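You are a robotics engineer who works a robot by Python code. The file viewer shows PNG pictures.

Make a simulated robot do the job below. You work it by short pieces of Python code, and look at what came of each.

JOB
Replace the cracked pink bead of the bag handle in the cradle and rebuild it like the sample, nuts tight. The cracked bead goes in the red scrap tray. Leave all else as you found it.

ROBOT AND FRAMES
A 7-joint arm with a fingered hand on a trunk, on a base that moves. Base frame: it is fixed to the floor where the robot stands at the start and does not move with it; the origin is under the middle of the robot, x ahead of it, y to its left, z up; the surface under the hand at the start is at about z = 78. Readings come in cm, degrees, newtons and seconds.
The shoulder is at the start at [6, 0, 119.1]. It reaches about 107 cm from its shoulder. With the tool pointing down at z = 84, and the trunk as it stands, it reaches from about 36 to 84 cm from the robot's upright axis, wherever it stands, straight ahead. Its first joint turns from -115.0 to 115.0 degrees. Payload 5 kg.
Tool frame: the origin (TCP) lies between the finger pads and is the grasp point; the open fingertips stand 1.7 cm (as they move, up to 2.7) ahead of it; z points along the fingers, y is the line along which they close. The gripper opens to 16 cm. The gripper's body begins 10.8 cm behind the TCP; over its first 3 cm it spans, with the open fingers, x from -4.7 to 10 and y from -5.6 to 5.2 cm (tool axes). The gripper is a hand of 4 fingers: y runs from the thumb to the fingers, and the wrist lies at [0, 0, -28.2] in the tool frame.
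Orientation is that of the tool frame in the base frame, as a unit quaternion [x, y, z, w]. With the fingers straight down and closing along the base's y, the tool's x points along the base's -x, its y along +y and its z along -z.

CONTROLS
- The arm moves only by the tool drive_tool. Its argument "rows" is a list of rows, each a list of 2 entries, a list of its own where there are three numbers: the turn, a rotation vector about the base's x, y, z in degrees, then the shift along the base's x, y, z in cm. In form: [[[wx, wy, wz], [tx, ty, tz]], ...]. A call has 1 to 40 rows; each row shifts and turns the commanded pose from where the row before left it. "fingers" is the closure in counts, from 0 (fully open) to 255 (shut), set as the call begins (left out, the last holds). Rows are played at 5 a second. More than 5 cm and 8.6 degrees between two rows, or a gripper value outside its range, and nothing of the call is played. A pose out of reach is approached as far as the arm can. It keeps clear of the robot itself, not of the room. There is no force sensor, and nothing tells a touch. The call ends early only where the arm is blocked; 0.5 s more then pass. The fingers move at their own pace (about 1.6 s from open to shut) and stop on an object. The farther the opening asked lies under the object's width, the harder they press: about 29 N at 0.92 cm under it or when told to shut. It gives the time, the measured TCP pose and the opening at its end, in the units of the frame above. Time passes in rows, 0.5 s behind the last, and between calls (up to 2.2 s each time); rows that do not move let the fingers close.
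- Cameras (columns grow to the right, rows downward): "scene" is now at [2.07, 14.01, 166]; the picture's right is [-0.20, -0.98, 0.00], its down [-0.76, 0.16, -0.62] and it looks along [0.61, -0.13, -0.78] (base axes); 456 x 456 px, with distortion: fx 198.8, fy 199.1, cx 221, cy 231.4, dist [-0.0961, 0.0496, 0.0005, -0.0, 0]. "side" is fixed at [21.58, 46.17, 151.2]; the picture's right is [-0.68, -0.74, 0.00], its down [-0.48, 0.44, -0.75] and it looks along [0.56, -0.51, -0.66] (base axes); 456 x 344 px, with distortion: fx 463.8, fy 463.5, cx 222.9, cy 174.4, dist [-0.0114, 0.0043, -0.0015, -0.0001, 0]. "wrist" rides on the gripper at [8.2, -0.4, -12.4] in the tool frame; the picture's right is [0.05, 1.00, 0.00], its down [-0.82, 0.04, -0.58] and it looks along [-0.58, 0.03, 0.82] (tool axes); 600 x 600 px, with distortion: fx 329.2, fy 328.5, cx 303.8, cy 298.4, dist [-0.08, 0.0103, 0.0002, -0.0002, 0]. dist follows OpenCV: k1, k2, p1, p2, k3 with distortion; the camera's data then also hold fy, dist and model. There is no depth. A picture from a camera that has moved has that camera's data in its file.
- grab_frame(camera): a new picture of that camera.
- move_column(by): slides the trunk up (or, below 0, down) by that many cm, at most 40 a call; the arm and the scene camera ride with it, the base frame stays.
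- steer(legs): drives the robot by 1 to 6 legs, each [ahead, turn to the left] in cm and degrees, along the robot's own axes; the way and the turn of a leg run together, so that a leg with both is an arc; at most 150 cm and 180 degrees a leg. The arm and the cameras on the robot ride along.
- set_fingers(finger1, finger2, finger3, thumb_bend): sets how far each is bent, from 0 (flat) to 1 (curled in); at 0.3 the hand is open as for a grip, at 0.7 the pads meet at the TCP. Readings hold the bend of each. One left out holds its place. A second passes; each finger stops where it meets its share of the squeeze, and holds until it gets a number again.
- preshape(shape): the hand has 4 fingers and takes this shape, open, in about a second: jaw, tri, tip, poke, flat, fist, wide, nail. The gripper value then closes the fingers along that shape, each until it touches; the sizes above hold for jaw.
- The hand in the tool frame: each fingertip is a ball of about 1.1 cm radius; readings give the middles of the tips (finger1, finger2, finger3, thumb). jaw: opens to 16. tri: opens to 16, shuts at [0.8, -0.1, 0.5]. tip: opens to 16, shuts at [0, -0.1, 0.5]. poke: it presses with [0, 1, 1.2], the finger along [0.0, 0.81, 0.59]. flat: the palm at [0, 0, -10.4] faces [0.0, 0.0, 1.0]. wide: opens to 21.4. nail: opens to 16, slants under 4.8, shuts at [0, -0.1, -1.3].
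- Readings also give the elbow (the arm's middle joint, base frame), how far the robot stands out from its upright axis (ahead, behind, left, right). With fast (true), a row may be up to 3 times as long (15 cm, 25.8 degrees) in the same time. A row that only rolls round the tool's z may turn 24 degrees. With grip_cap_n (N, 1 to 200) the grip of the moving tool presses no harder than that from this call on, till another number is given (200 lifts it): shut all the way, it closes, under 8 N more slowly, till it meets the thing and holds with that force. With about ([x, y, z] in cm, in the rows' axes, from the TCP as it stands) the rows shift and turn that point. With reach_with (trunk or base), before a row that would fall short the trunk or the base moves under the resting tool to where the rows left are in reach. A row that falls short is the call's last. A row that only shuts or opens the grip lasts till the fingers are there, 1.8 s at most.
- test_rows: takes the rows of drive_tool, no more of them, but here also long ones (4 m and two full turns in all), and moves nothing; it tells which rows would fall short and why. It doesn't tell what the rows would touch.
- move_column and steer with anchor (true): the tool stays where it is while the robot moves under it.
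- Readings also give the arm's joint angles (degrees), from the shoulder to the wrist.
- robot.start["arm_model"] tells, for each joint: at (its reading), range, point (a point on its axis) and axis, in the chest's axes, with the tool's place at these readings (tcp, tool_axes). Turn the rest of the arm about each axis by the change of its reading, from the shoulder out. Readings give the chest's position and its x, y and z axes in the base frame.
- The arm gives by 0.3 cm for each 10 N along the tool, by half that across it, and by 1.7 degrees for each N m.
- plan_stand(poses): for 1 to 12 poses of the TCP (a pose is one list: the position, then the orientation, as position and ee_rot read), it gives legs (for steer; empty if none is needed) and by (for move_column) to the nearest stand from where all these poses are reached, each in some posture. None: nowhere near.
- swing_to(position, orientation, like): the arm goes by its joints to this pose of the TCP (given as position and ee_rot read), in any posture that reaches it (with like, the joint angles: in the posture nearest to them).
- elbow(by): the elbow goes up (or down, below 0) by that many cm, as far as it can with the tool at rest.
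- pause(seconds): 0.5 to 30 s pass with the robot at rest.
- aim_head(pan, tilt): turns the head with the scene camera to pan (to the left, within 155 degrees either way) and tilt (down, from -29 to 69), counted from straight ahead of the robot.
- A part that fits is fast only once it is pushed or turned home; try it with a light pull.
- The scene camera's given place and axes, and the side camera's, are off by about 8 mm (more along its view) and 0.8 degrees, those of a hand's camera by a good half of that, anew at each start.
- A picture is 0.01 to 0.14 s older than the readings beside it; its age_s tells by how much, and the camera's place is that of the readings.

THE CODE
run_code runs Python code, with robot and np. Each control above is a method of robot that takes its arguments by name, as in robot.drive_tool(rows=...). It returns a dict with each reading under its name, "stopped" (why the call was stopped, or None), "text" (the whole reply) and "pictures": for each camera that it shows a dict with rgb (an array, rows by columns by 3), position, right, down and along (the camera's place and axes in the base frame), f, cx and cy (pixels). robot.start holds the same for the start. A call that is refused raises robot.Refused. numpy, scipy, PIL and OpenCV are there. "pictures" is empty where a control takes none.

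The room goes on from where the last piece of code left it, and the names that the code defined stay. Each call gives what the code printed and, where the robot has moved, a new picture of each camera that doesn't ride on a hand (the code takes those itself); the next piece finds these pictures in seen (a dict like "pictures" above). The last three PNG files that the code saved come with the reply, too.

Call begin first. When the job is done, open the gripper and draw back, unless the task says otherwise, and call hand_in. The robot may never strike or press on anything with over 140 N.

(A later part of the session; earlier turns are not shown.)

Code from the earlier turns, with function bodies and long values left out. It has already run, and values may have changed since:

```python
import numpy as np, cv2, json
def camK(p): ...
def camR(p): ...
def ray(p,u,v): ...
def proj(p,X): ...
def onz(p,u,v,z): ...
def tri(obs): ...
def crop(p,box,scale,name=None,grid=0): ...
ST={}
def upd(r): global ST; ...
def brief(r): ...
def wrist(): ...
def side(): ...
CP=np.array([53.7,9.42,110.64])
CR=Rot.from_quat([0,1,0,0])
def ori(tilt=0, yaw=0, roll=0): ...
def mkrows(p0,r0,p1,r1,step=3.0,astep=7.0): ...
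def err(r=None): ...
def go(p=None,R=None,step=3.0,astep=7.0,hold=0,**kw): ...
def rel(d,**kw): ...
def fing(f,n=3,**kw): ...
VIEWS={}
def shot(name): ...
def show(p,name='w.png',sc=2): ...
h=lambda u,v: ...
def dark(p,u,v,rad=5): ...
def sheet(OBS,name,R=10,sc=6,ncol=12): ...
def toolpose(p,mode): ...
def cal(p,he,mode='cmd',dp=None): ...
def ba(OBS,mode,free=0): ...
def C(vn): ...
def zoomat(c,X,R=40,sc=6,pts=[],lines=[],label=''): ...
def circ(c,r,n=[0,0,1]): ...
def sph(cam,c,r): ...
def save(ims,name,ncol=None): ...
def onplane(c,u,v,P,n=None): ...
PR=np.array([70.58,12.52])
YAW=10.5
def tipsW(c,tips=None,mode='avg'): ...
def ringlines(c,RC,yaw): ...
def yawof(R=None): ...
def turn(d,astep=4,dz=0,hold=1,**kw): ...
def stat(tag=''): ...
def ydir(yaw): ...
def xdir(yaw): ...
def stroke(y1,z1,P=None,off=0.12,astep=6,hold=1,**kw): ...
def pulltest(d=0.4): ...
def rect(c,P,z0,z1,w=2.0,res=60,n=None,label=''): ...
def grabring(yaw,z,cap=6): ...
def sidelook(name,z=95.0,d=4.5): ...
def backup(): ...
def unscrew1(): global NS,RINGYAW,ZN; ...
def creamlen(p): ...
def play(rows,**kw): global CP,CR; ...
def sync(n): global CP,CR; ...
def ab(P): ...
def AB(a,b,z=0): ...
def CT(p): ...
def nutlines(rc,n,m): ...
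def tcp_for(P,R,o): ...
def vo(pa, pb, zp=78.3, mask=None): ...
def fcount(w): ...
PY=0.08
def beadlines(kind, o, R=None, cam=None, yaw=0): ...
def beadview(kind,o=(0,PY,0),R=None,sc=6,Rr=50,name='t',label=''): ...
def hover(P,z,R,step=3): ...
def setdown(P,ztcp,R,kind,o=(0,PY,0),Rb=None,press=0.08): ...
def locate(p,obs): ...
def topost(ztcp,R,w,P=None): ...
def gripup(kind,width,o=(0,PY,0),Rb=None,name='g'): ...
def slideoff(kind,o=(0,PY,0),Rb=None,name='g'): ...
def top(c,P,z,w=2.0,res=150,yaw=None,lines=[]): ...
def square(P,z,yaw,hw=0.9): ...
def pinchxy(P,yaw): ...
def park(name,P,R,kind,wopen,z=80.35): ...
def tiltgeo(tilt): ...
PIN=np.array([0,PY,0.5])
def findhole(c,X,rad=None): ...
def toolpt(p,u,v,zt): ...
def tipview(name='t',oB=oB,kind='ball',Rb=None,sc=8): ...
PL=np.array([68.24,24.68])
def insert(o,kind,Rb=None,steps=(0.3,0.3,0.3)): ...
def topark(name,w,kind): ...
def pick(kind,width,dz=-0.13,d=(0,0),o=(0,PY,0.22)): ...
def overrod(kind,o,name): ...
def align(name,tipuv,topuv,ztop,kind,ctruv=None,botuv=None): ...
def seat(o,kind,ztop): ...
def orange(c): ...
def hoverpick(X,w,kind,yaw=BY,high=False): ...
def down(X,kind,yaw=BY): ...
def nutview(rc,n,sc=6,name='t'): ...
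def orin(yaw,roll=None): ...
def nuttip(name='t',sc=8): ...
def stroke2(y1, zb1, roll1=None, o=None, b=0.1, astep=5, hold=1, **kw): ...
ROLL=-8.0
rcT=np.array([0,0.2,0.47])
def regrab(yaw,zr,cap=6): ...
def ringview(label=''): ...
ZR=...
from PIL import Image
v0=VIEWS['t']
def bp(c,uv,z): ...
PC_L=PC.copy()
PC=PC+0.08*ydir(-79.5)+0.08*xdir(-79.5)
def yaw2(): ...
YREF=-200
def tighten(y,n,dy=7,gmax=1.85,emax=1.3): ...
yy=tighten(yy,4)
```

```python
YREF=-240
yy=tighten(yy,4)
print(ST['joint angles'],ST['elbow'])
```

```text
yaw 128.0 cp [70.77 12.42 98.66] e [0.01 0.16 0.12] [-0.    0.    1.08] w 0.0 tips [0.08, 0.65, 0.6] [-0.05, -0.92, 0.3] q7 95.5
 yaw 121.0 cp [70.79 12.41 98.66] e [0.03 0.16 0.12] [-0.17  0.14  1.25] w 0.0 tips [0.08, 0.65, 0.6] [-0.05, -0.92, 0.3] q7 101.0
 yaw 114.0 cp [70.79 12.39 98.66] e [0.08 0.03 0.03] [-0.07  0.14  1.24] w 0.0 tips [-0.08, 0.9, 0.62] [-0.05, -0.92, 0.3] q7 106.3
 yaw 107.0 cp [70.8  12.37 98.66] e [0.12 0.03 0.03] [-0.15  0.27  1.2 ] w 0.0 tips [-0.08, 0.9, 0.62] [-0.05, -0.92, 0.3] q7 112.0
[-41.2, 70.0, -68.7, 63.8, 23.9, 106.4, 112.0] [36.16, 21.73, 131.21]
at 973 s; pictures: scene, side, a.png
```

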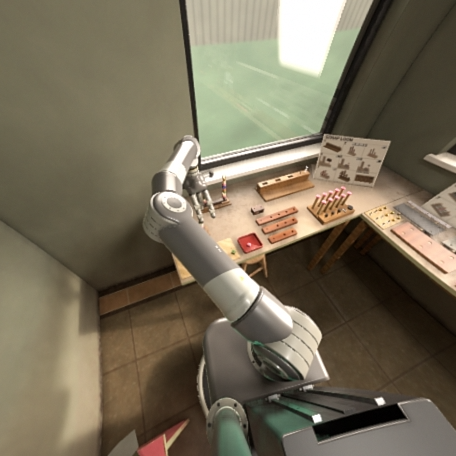

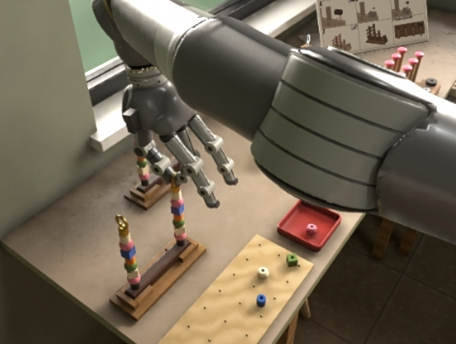

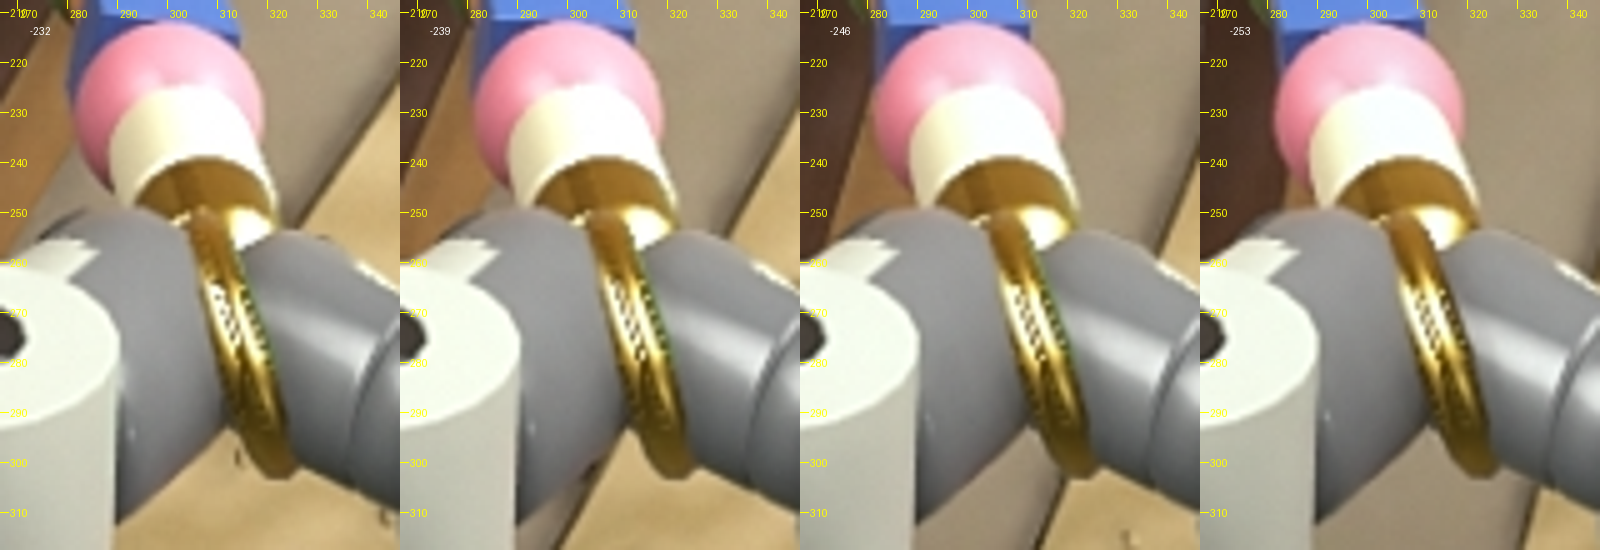

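```python
YREF=-260
yy=tighten(yy,3,dy=7.5,gmax=2.0,emax=1.6)
print(ST['joint angles'],ST['elbow'])
Image.fromarray(VIEWS['t']['rgb']).resize((900,900)).save('b.png')
```

```text
yaw 99.5 cp [70.81 12.35 98.66] e [0.04 0.03 0.13] [0.01 0.07 1.15] w 0.0 tips [-0.08, 0.9, 0.62] [-0.05, -0.92, 0.3] q7 117.7
 yaw 92.0 cp [70.81 12.33 98.66] e [0.06 0.03 0.12] [-0.19  0.03  1.1 ] w 0.0 tips [-0.08, 0.9, 0.62] [-0.05, -0.92, 0.3] q7 123.8
 yaw 84.5 cp [70.81 12.31 98.66] e [ 0.01 -0.01  0.  ] [-0.04  0.04  1.44] w 0.0 tips [-0.08, 0.9, 0.62] [-0.05, -0.92, 0.3] q7 129.5
[-40.8, 71.9, -72.4, 64.2, 27.9, 110.5, 129.5] [36.67, 21.35, 129.66]
at 976 s; pictures: scene, side, a.png, b.png
```

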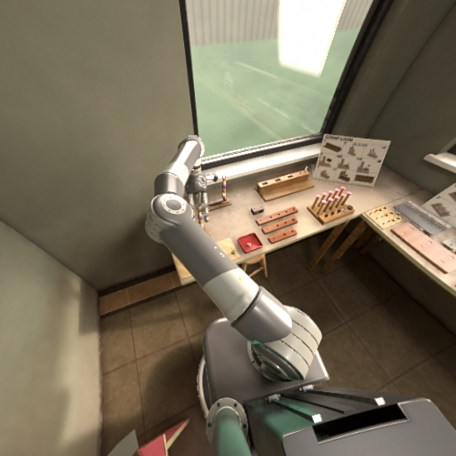

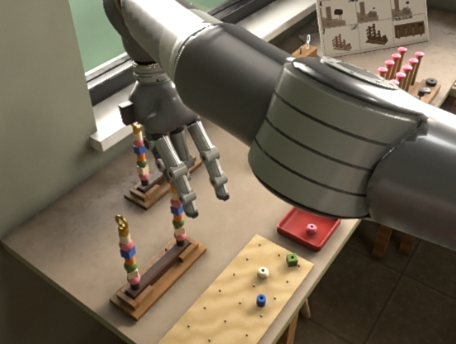

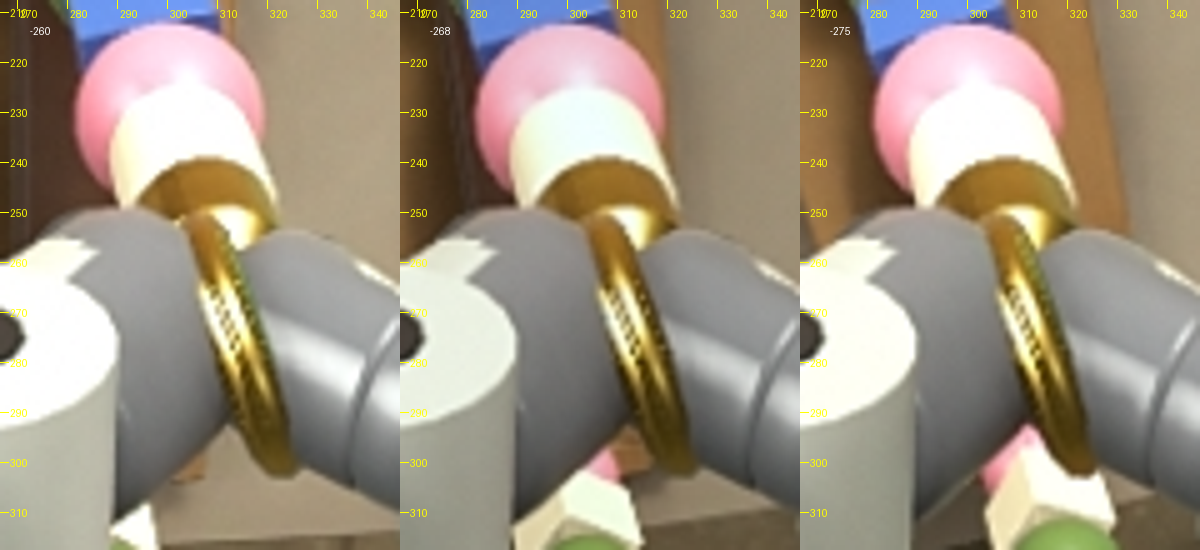

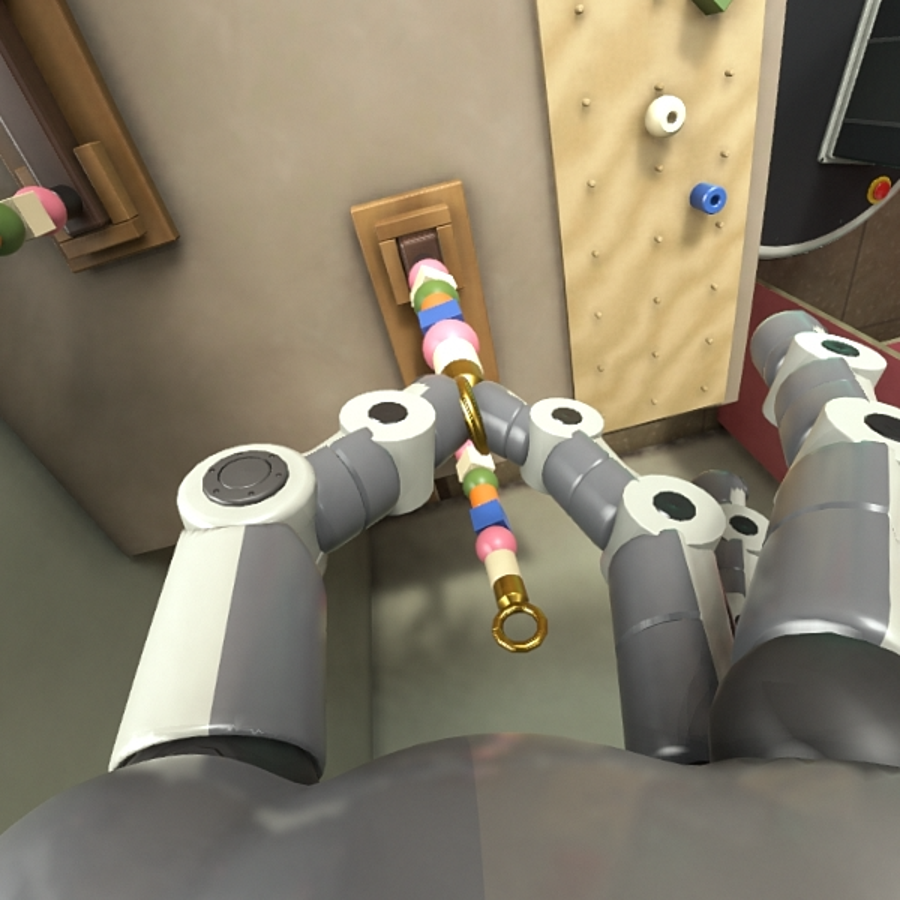

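```python
fing(fcount(3.6),n=5,grip_cap_n=15); stat()
rel([0,0,5.0],step=1.6); zc=(CP+CR.apply(rcT))[2]
stroke2(-170,zc,o=rcT,astep=8.0,hold=0); YREF=-100
stroke2(-60,zc,o=rcT,astep=8.0,hold=0); YREF=-30
stroke2(YAW,zc,roll1=0,o=rcT,astep=8.0,hold=0); stat()
PC_R=PC.copy(); PC=PC_L.copy()
go([PL[0],PL[1],103.5],ori(0,YAW))
c=sidelook('z5',95.0,5.4); print(ST['joint angles'])
save([rect(c,PL,80,100.5,res=50,label='L'),rect(c,PR,80,100.5,res=50,label='R'),rect(C('z4'),PR,80,100.5,res=50,label='R before')],'a.png')
Image.fromarray(c['rgb']).resize((900,900)).save('b.png')
```

```text
yaw 84.5 cp [70.81 12.31 98.66] e [0.06 0.13 0.08] [0.05 0.2  0.22] w 3.56 tips [-0.02, 2.89, 0.66] [0.0, -3.11, 0.42] q7 130.3
 yaw 10.5 cp [ 70.66  12.22 103.69] e [ 0.09  0.04 -0.02] [-0.01  0.11  0.28] w 3.56 tips [-0.02, 2.89, 0.66] [0.0, -3.11, 0.42] q7 -114.8
[-64.0, 43.2, -37.6, 130.0, 17.2, -40.8, -51.1]
at 993 s; pictures: scene, side, a.png, b.png
```

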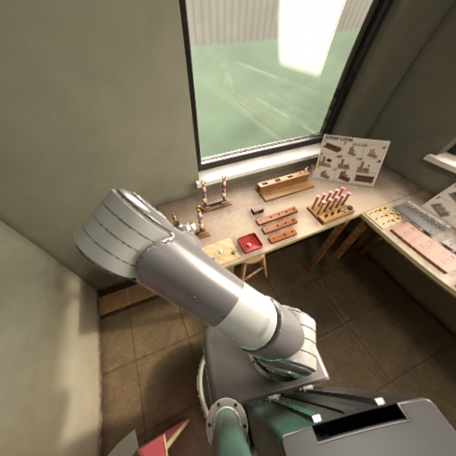

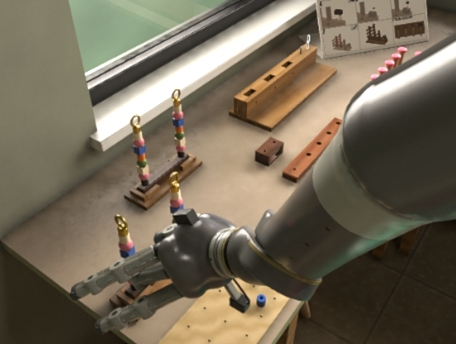

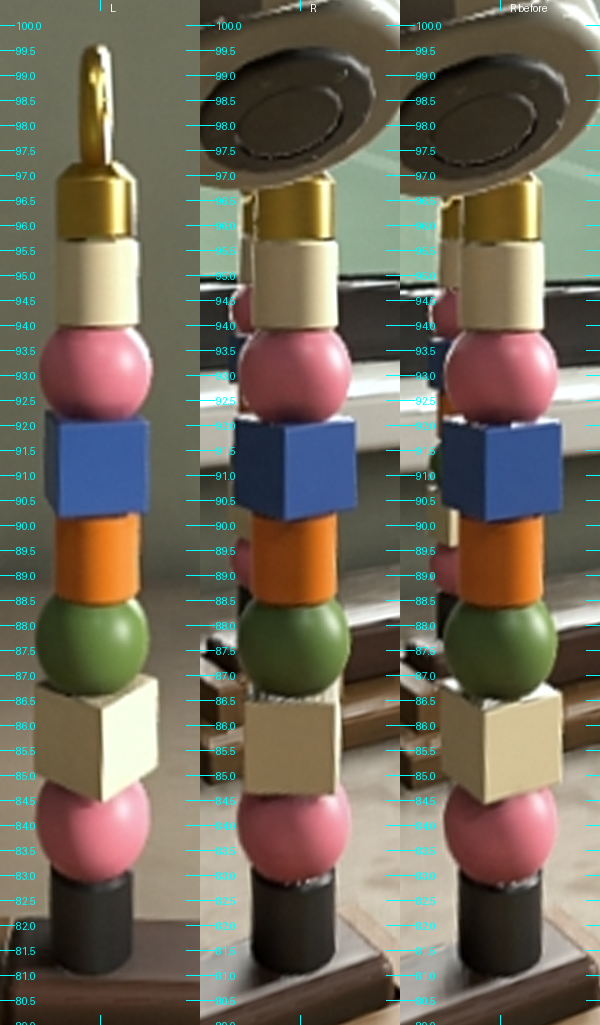

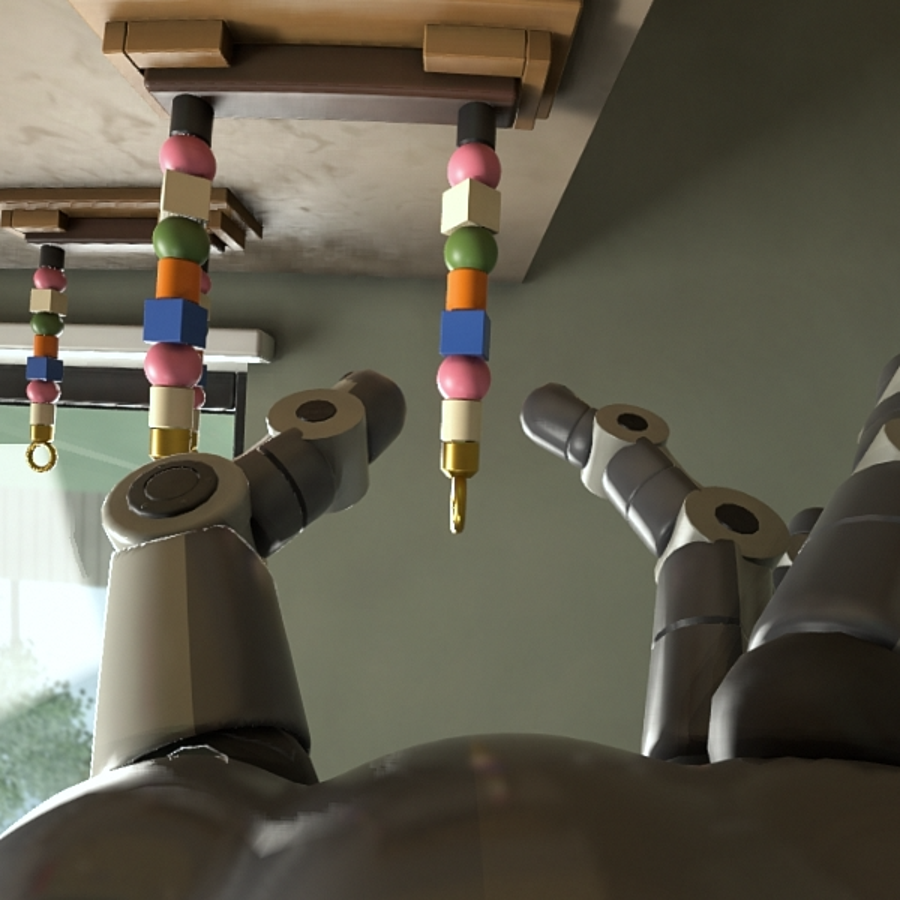

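```python
print(ST['elbow'],ST['stands out'])
backup(); go([PL[0],PL[1],101.5],hold=0); YREF=-30
print(ST['elbow'],ST['stands out'],ST['joint angles'])
zc=(CP+CR.apply(rcT))[2]
stroke2(5,zc,roll1=ROLL,o=rcT,astep=8.2,hold=0)
Tq=tcp_for(PC+0.1*ydir(5)+[0,0,ZR],orin(5),rcT); go(Tq,orin(5),step=1.2,hold=1); stat('at')
ims=[ringview('open'),zoomat(CT(v0),[0,0,1.6],(40,55),5,label='L ref')]
save(ims,'a.png')
```

```text
[20.7, 24.54, 145.32] [66.1, 30.2, 37.5, 34.5]
[33.81, 11.65, 143.72] [73.7, 30.2, 39.2, 34.5] [-22.7, 44.7, -1.8, 71.9, -19.5, 74.7, -100.7]
at yaw 5.0 cp [68.23 24.38 98.66] e [ 0.15  0.02 -0.05] [-0.19 -0.01 -0.06] w 3.56 tips [-0.02, 2.89, 0.66] [0.0, -3.11, 0.42] q7 -99.2
at 999 s; pictures: scene, side, a.png
```

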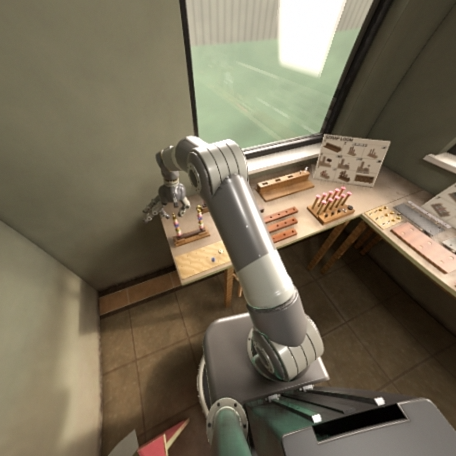

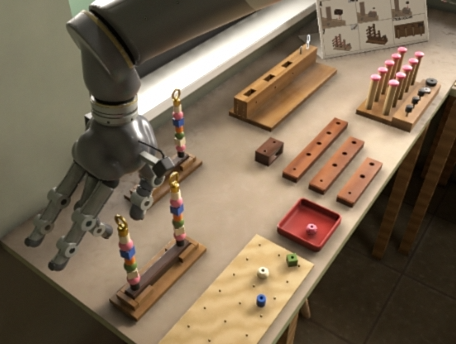

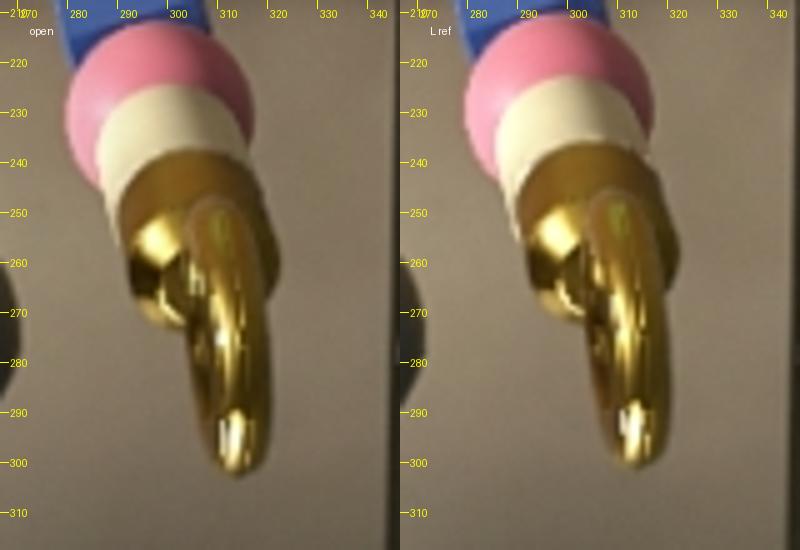

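```python
fing(226,n=2,grip_cap_n=6); fing(255,n=5,grip_cap_n=6); fing(255,n=3,grip_cap_n=27); stat('27N'); ims=[ringview('27N')]
for y in (12,19,26,36,46):
    stroke2(y,ZR,o=rcT,astep=3.5,hold=1); stat(); ims.append(ringview('%d'%y))
save(ims,'a.png',3)
```

```text
27N yaw 5.0 cp [68.23 24.38 98.66] e [ 0.11  0.03 -0.03] [0.04 0.1  0.18] w 0.0 tips [0.03, 0.7, 0.73] [0.05, -0.9, 0.26] q7 -99.5
 yaw 12.0 cp [68.25 24.39 98.66] e [ 0.09  0.01 -0.02] [ 0.44 -0.2  -0.16] w 0.0 tips [0.05, 0.7, 0.5] [0.05, -0.9, 0.26] q7 -105.9
 yaw 19.0 cp [68.27 24.39 98.66] e [ 0.11  0.02 -0.01] [ 0.39 -0.08 -0.43] w 0.0 tips [0.05, 0.7, 0.5] [0.05, -0.9, 0.26] q7 -112.5
 yaw 26.0 cp [68.28 24.4  98.66] e [-0.02 -0.01  0.11] [ 0.31  0.17 -0.74] w 0.0 tips [0.05, 0.7, 0.5] [0.05, -0.9, 0.26] q7 -119.1
 yaw 36.0 cp [68.31 24.41 98.66] e [-0.1 -0.   0.1] [ 0.18  0.03 -0.51] w 0.0 tips [0.05, 0.7, 0.5] [0.05, -0.9, 0.26] q7 -128.4
 yaw 46.0 cp [68.33 24.43 98.66] e [-0.01  0.03  0.07] [ 0.2   0.32 -0.21] w 0.0 tips [0.05, 0.6, 0.47] [0.05, -0.9, 0.26] q7 -138.3
at 1008 s; pictures: scene, side, a.png
```

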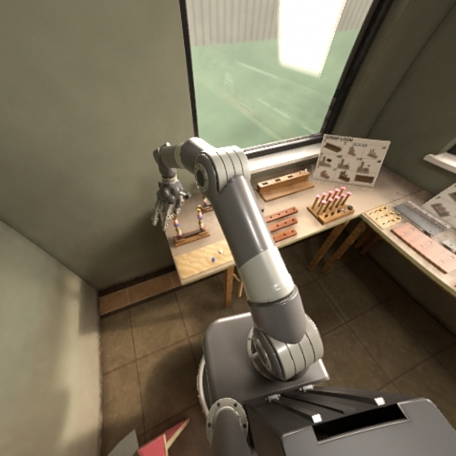

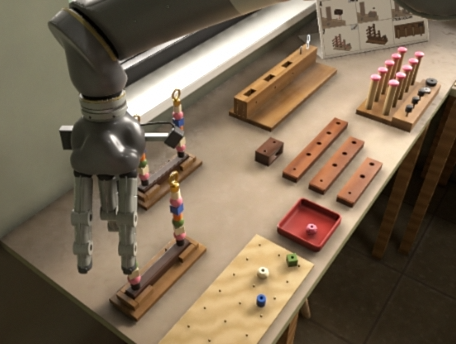

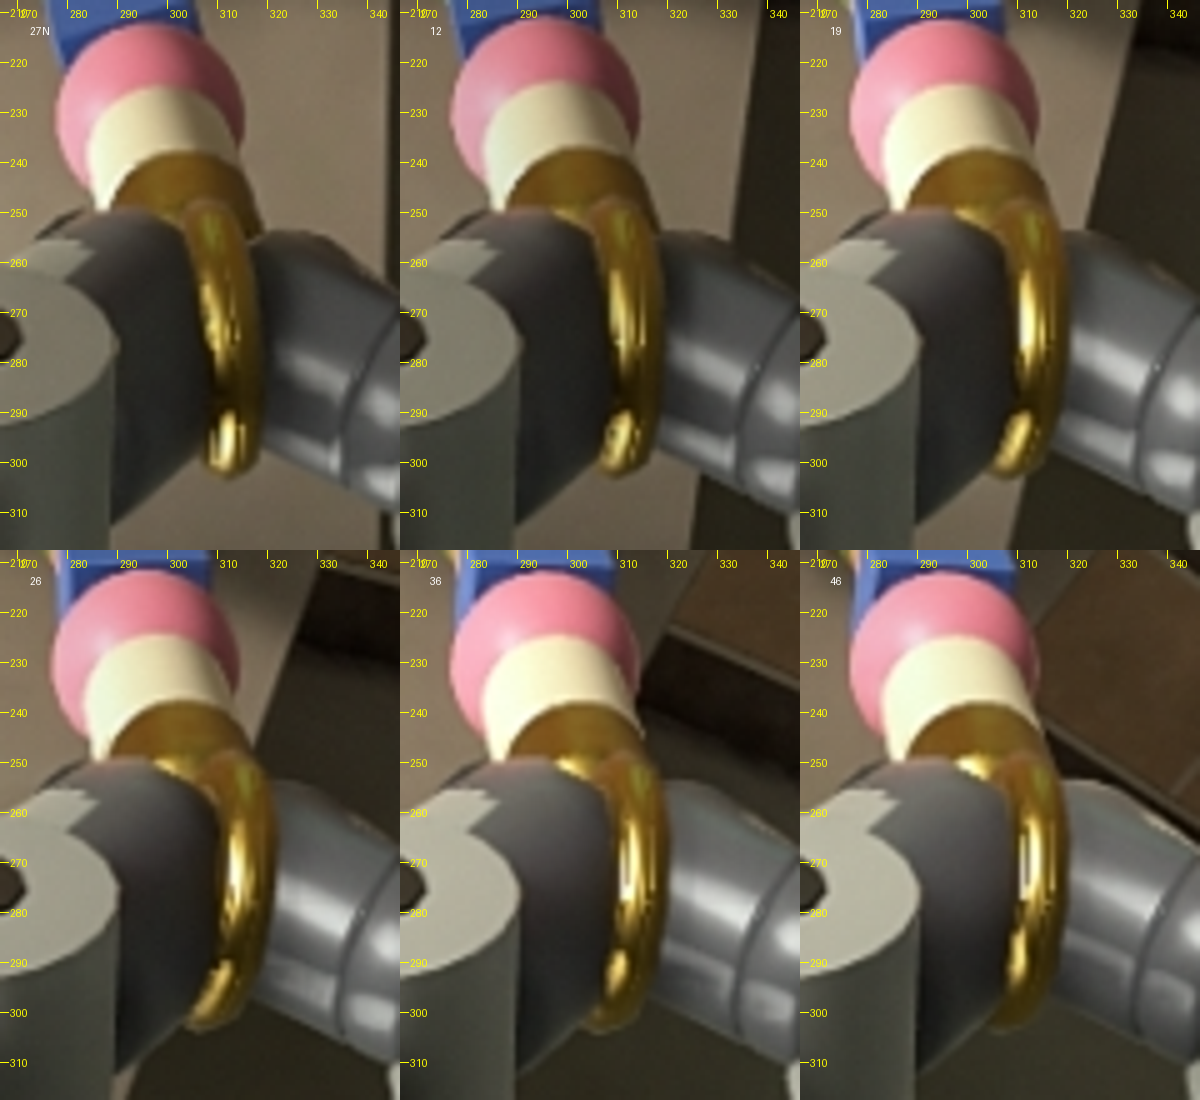

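```python
YREF=0
stroke2(26,ZR,o=rcT,astep=3.5,hold=1); stat()
yy=tighten(26,6,dy=7,gmax=2.0,emax=1.5)
a=np.array(Image.open('a.png')); n=a.shape[1]//400; save([a[:,i*400:(i+1)*400] for i in range(n)],'a.png',3)
```

```text
yaw 26.0 cp [68.28 24.4  98.66] e [0.06 0.08 0.08] [0.21 0.18 0.43] w 0.0 tips [0.05, 0.6, 0.47] [0.05, -0.9, 0.26] q7 -120.3
 yaw 19.0 cp [68.27 24.39 98.66] e [0.07 0.09 0.08] [0.18 0.53 0.43] w 0.0 tips [0.05, 0.6, 0.47] [0.05, -0.9, 0.26] q7 -113.8
 yaw 12.0 cp [68.25 24.39 98.66] e [0.07 0.08 0.08] [0.29 0.19 0.68] w 0.0 tips [0.05, 0.6, 0.47] [0.05, -0.9, 0.26] q7 -107.1
 yaw 5.0 cp [68.23 24.38 98.66] e [0.05 0.09 0.08] [0.26 0.19 0.76] w 0.0 tips [0.05, 0.6, 0.47] [0.05, -0.9, 0.26] q7 -100.2
 yaw -2.0 cp [68.21 24.38 98.66] e [-0.1   0.23  0.1 ] [ 0.26 -0.01  0.51] w 0.0 tips [0.05, 0.6, 0.47] [0.05, -0.9, 0.26] q7 -93.0
 yaw -9.0 cp [68.19 24.39 98.66] e [ 0.13 -0.   -0.01] [0.18 0.1  0.85] w 0.0 tips [0.0, 0.72, 0.47] [0.05, -0.9, 0.26] q7 -86.5
 yaw -16.0 cp [68.17 24.39 98.66] e [0.06 0.07 0.09] [ 0.08 -0.14  1.36] w 0.0 tips [0.03, 0.69, 0.58] [0.05, -0.9, 0.26] q7 -79.9
at 1015 s; pictures: scene, side, a.png
```

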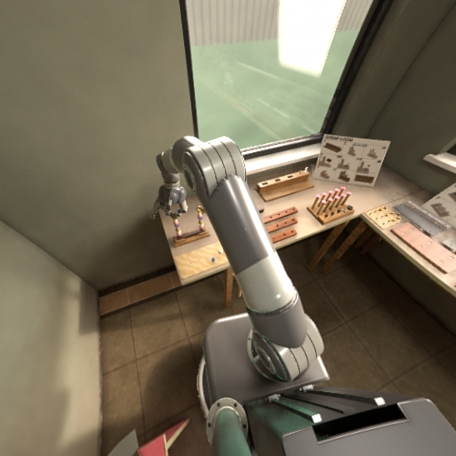

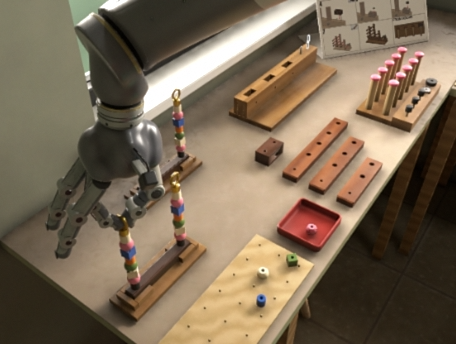

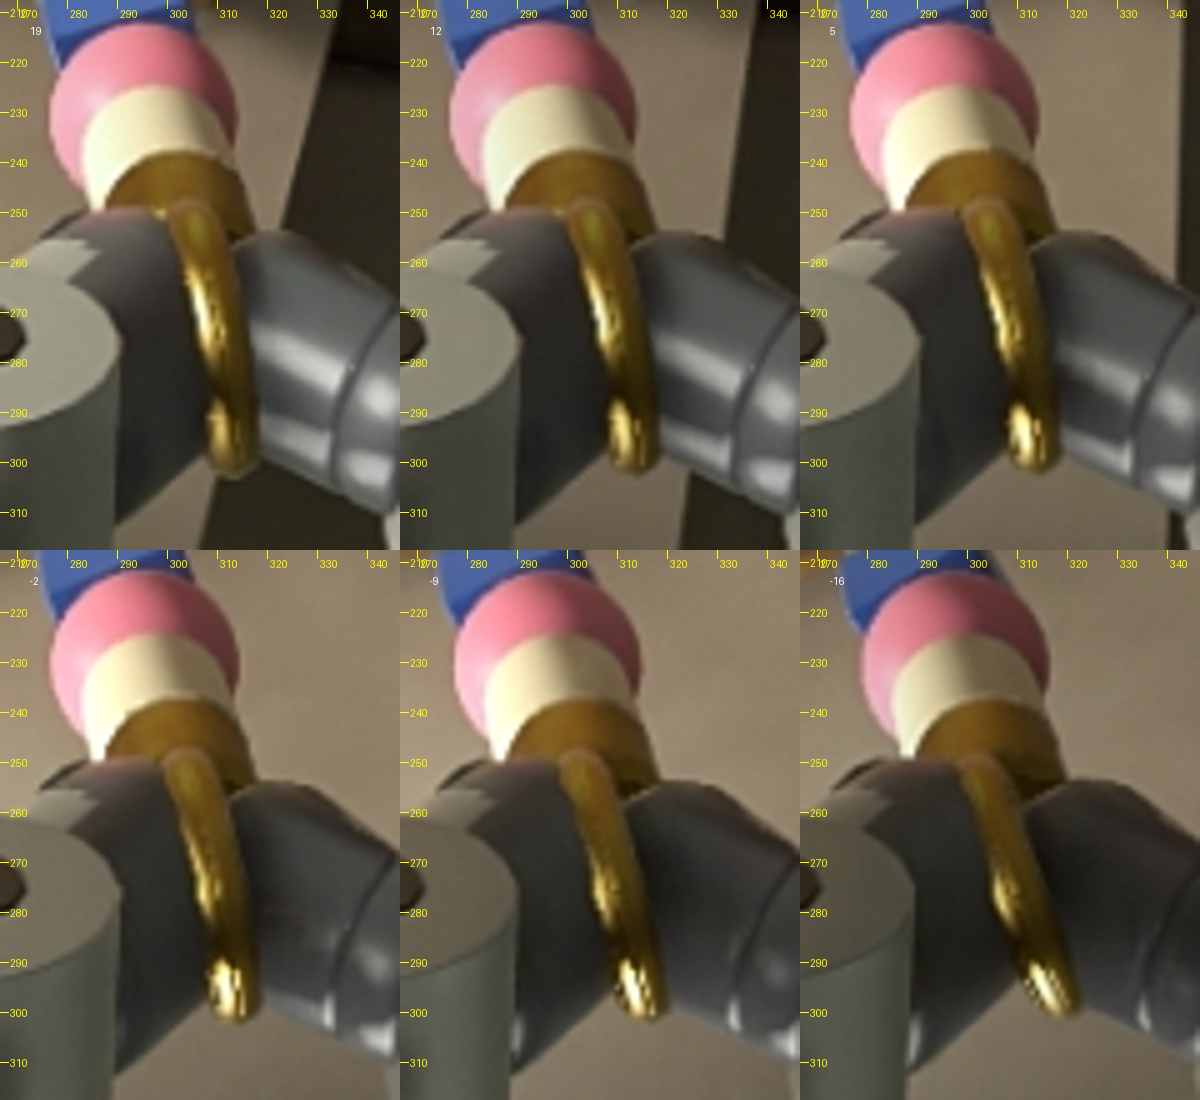

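```python
def sweep(ys,ncol=4,**kw):
    ims=[]
    for y in ys:
        stroke2(y,ZR,o=rcT,astep=4,hold=1,**kw); e=err()[1][2]
        print('%d:%.2f'%(y,e),end='  ')
        shot('t'); ims.append(zoomat(CT(VIEWS['t']),[0,0,3.2],(40,75),3,label='%d'%y))
    save(ims,'a.png',ncol)
sweep([12,27,42,57,72],5)
```

```text
12:-0.05  27:-0.68  42:-0.66  57:-0.37  72:-0.12
at 1022 s; pictures: scene, side, a.png
```

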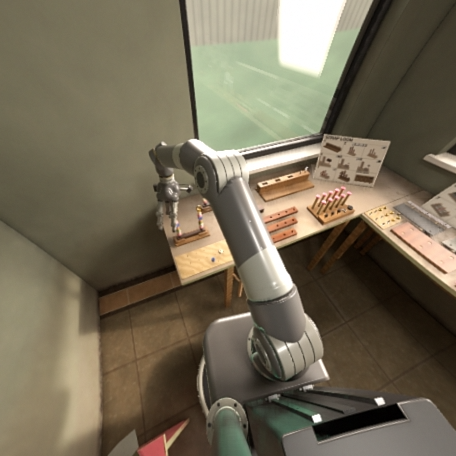

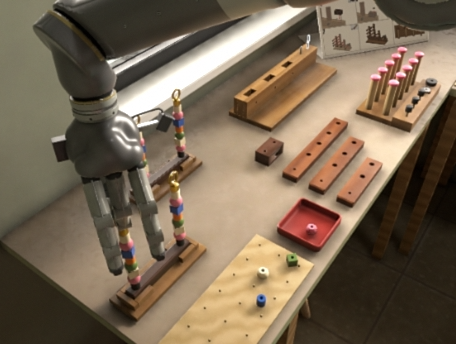

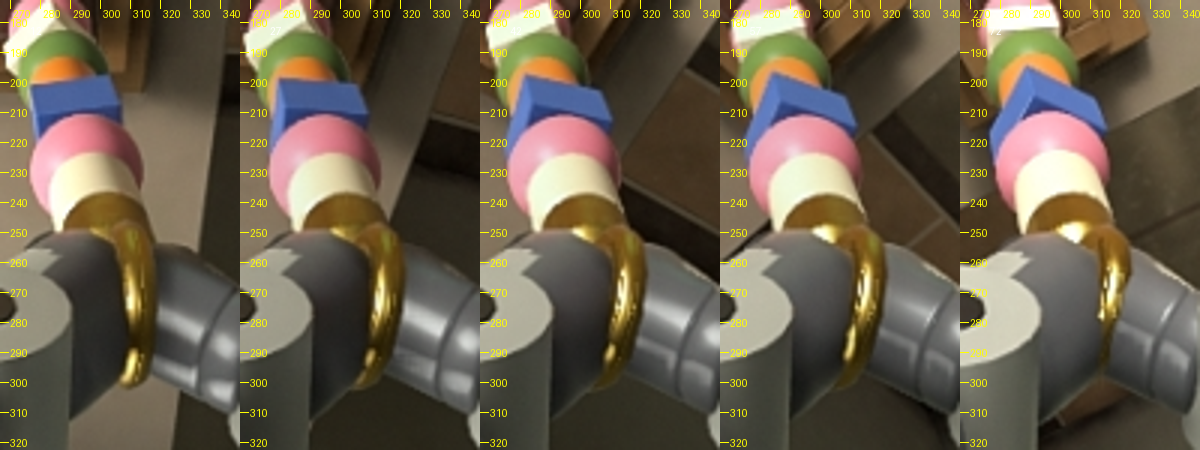

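```python
YREF=-30
regrab(-117,ZR,cap=20); stat()
sweep([-117,-97,-77,-57,-37,-17,3,23,43,63],5)
```

```text
yaw -117.0 cp [68.07 24.62 98.66] e [0.03 0.16 0.16] [ 0.11 -0.27 -0.03] w 0.01 tips [-0.05, 0.66, 0.51] [-0.02, -0.84, 0.31] q7 19.5
-117:-0.03  -97:-0.26  -77:-0.30  -57:-0.04  -37:-0.04  -17:0.04  3:-0.25  23:-0.08  43:-0.30  63:-0.07
at 1050 s; pictures: scene, side, a.png
```

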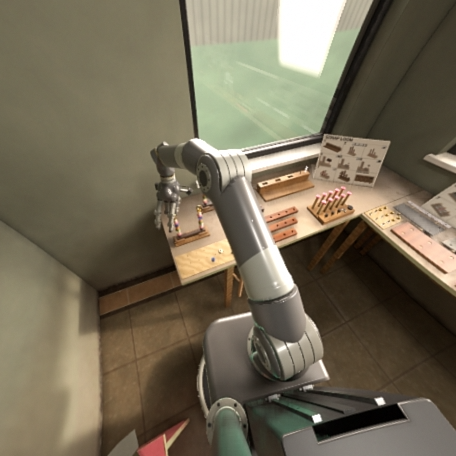

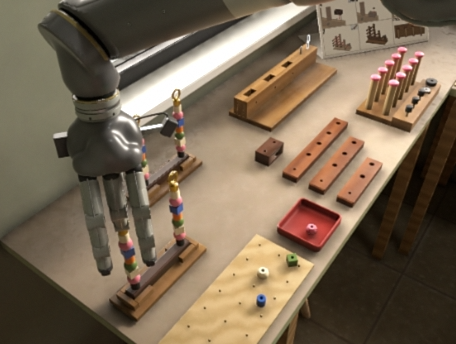

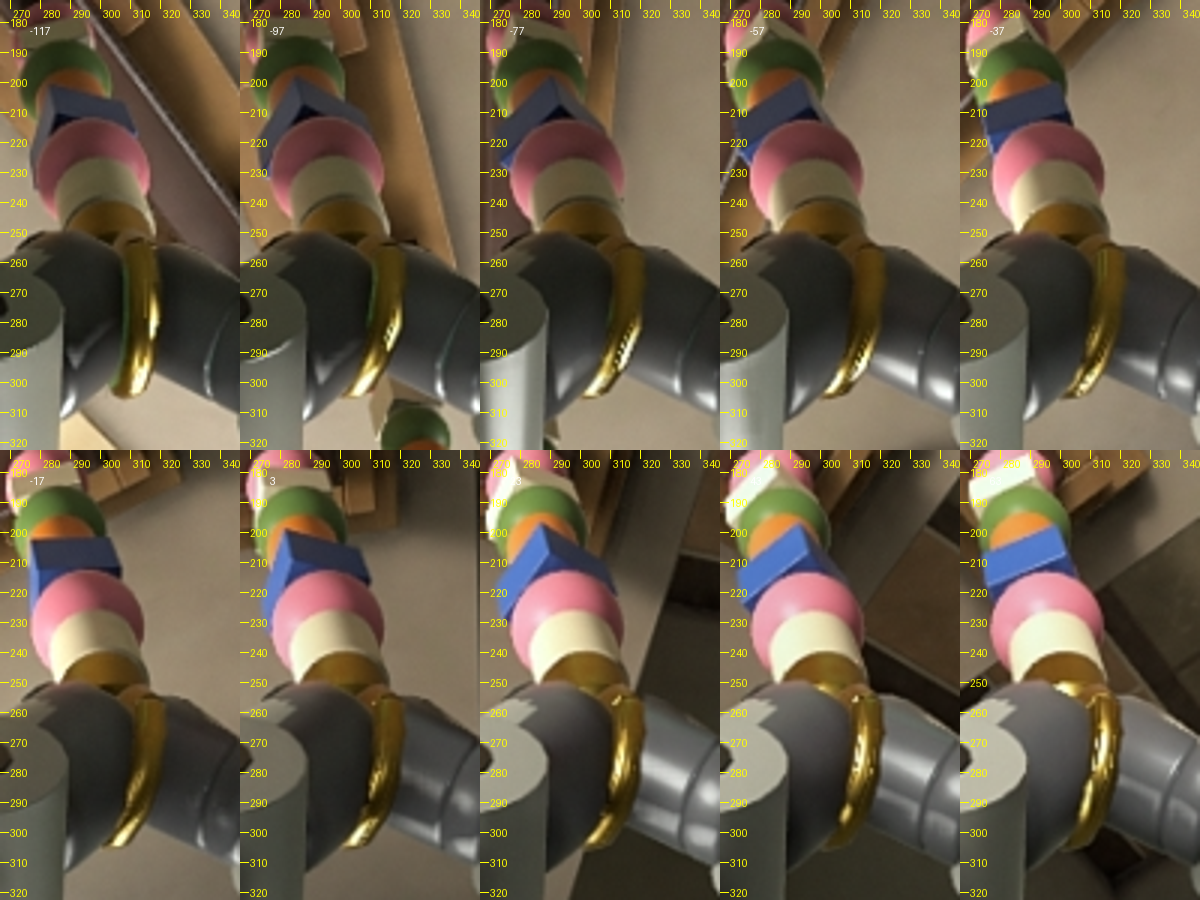

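```python
fing(fcount(3.6),n=5,grip_cap_n=15); YREF=30
rel([0,0,3.2],step=1.6); zc=(CP+CR.apply(rcT))[2]
stroke2(YAW,zc,roll1=0,o=rcT,astep=8.2,hold=0)
c=sidelook('z6',95.0,5.4); print(ST['joint angles'],ST['elbow'])
save([rect(c,PL,80,100.5,res=50,label='L'),rect(C('z5'),PL,80,100.5,res=50,label='L before')],'a.png')
```

```text
[-71.0, 47.7, -45.4, 129.6, 10.7, -40.0, -39.8] [18.58, 27.91, 142.88]
at 1058 s; pictures: scene, side, a.png
```

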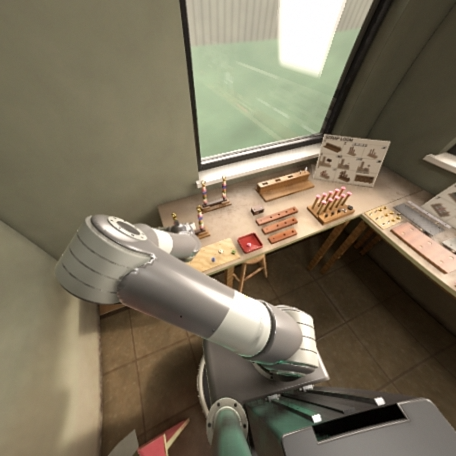

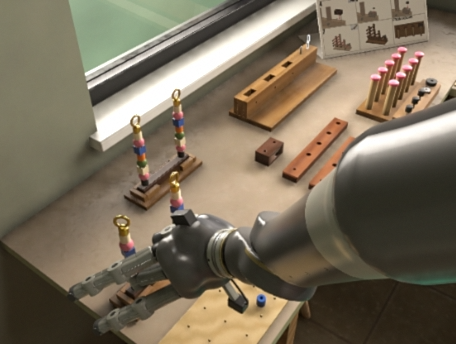

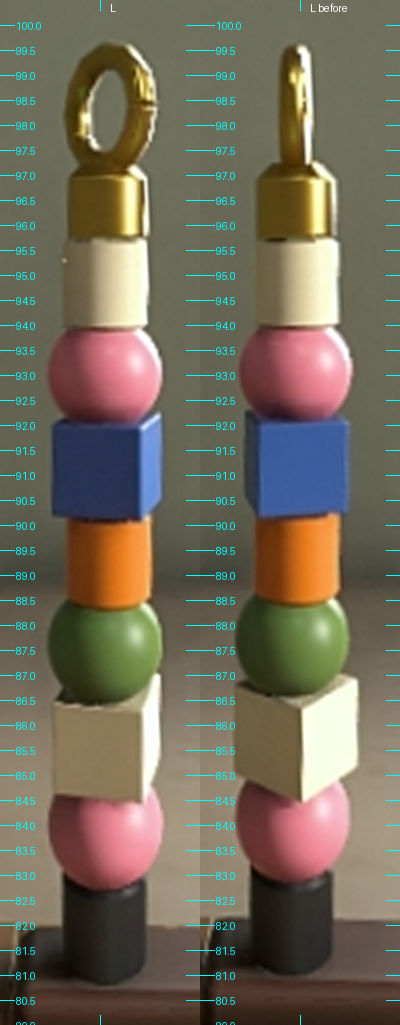

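```python
print(PIN,PY)
robot_r=robot.elbow(by=4); print(robot_r['elbow'],robot_r['joint angles'],robot_r['position'])
Pc=np.array([PC[0],PC[1],85.72]); y0=-2.5
fing(fcount(4.6),n=3,grip_cap_n=15)
go(tcp_for(Pc-5.4*xdir(y0)+[0,0,1.5],ori(45,y0),PIN),ori(45,y0),step=2,hold=0)
go(tcp_for(Pc-2.5*xdir(y0),ori(45,y0),PIN),ori(45,y0),step=1.5,hold=2); stat()
shot('cc'); c=C('cc')
save([zoomat(c,Pc,(70,70),5,pts=[Pc,Pc+[0,0,0.95],Pc-[0,0,0.95]])],'a.png')
Image.fromarray(c['rgb']).resize((900,900)).save('b.png')
```

```text
[0.   0.08 0.5 ] 0.08
[23.28, 21.85, 146.6] [-55.6, 39.7, -28.2, 129.6, 23.6, -41.9, -62.1] [62.98, 23.65, 94.98]
 yaw -2.5 cp [65.36 24.59 86.08] e [0.14 0.06 0.  ] [-0.29 -0.07 -0.1 ] w 4.59 tips [-0.05, 3.38, 0.65] [0.01, -3.5, 0.37] q7 -66.5
at 1063 s; pictures: scene, side, a.png, b.png
```

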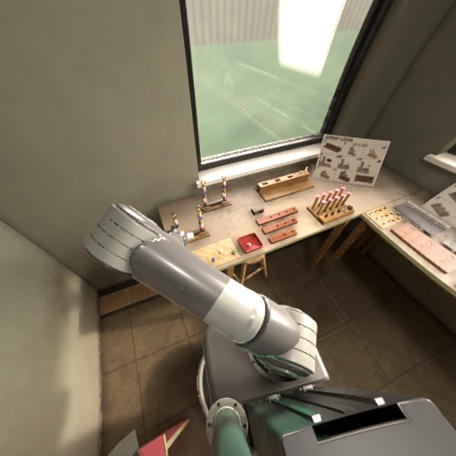

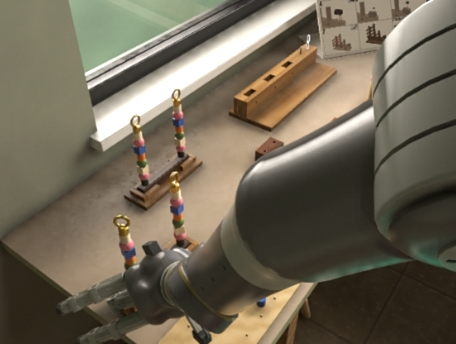

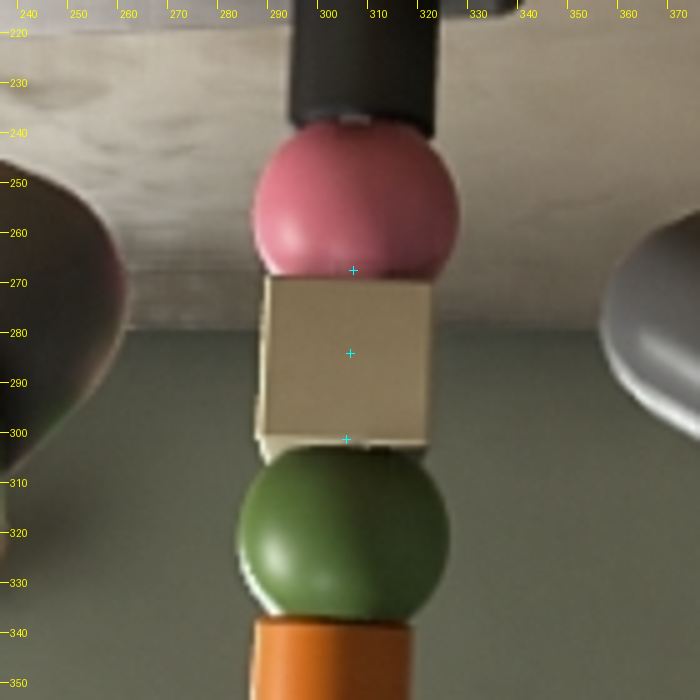

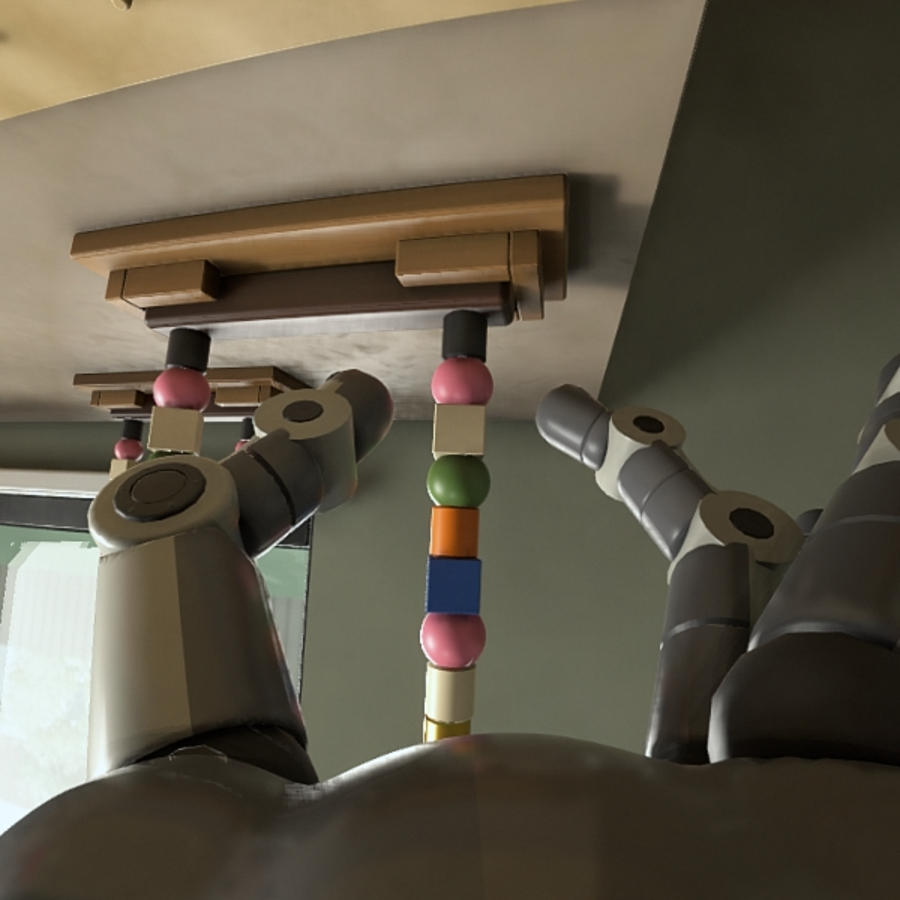

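```python
go(tcp_for(Pc-0.05*ydir(y0),ori(45,y0),PIN),ori(45,y0),step=0.8,hold=2); stat()
shot('cc'); c=C('cc')
s=robot.grab_frame(camera='side')['pictures']['side']
save([zoomat(c,Pc,(70,70),5,pts=[Pc]), np.array(Image.fromarray(s['rgb'][200:340,60:200]).resize((700,700),Image.BICUBIC))],'a.png')
```

```text
yaw -2.5 cp [67.85 24.43 86.08] e [ 0.02  0.16 -0.03] [-0.23 -0.07  0.05] w 4.59 tips [-0.05, 3.38, 0.65] [0.01, -3.5, 0.37] q7 -67.2
at 1065 s; pictures: scene, side, a.png
```

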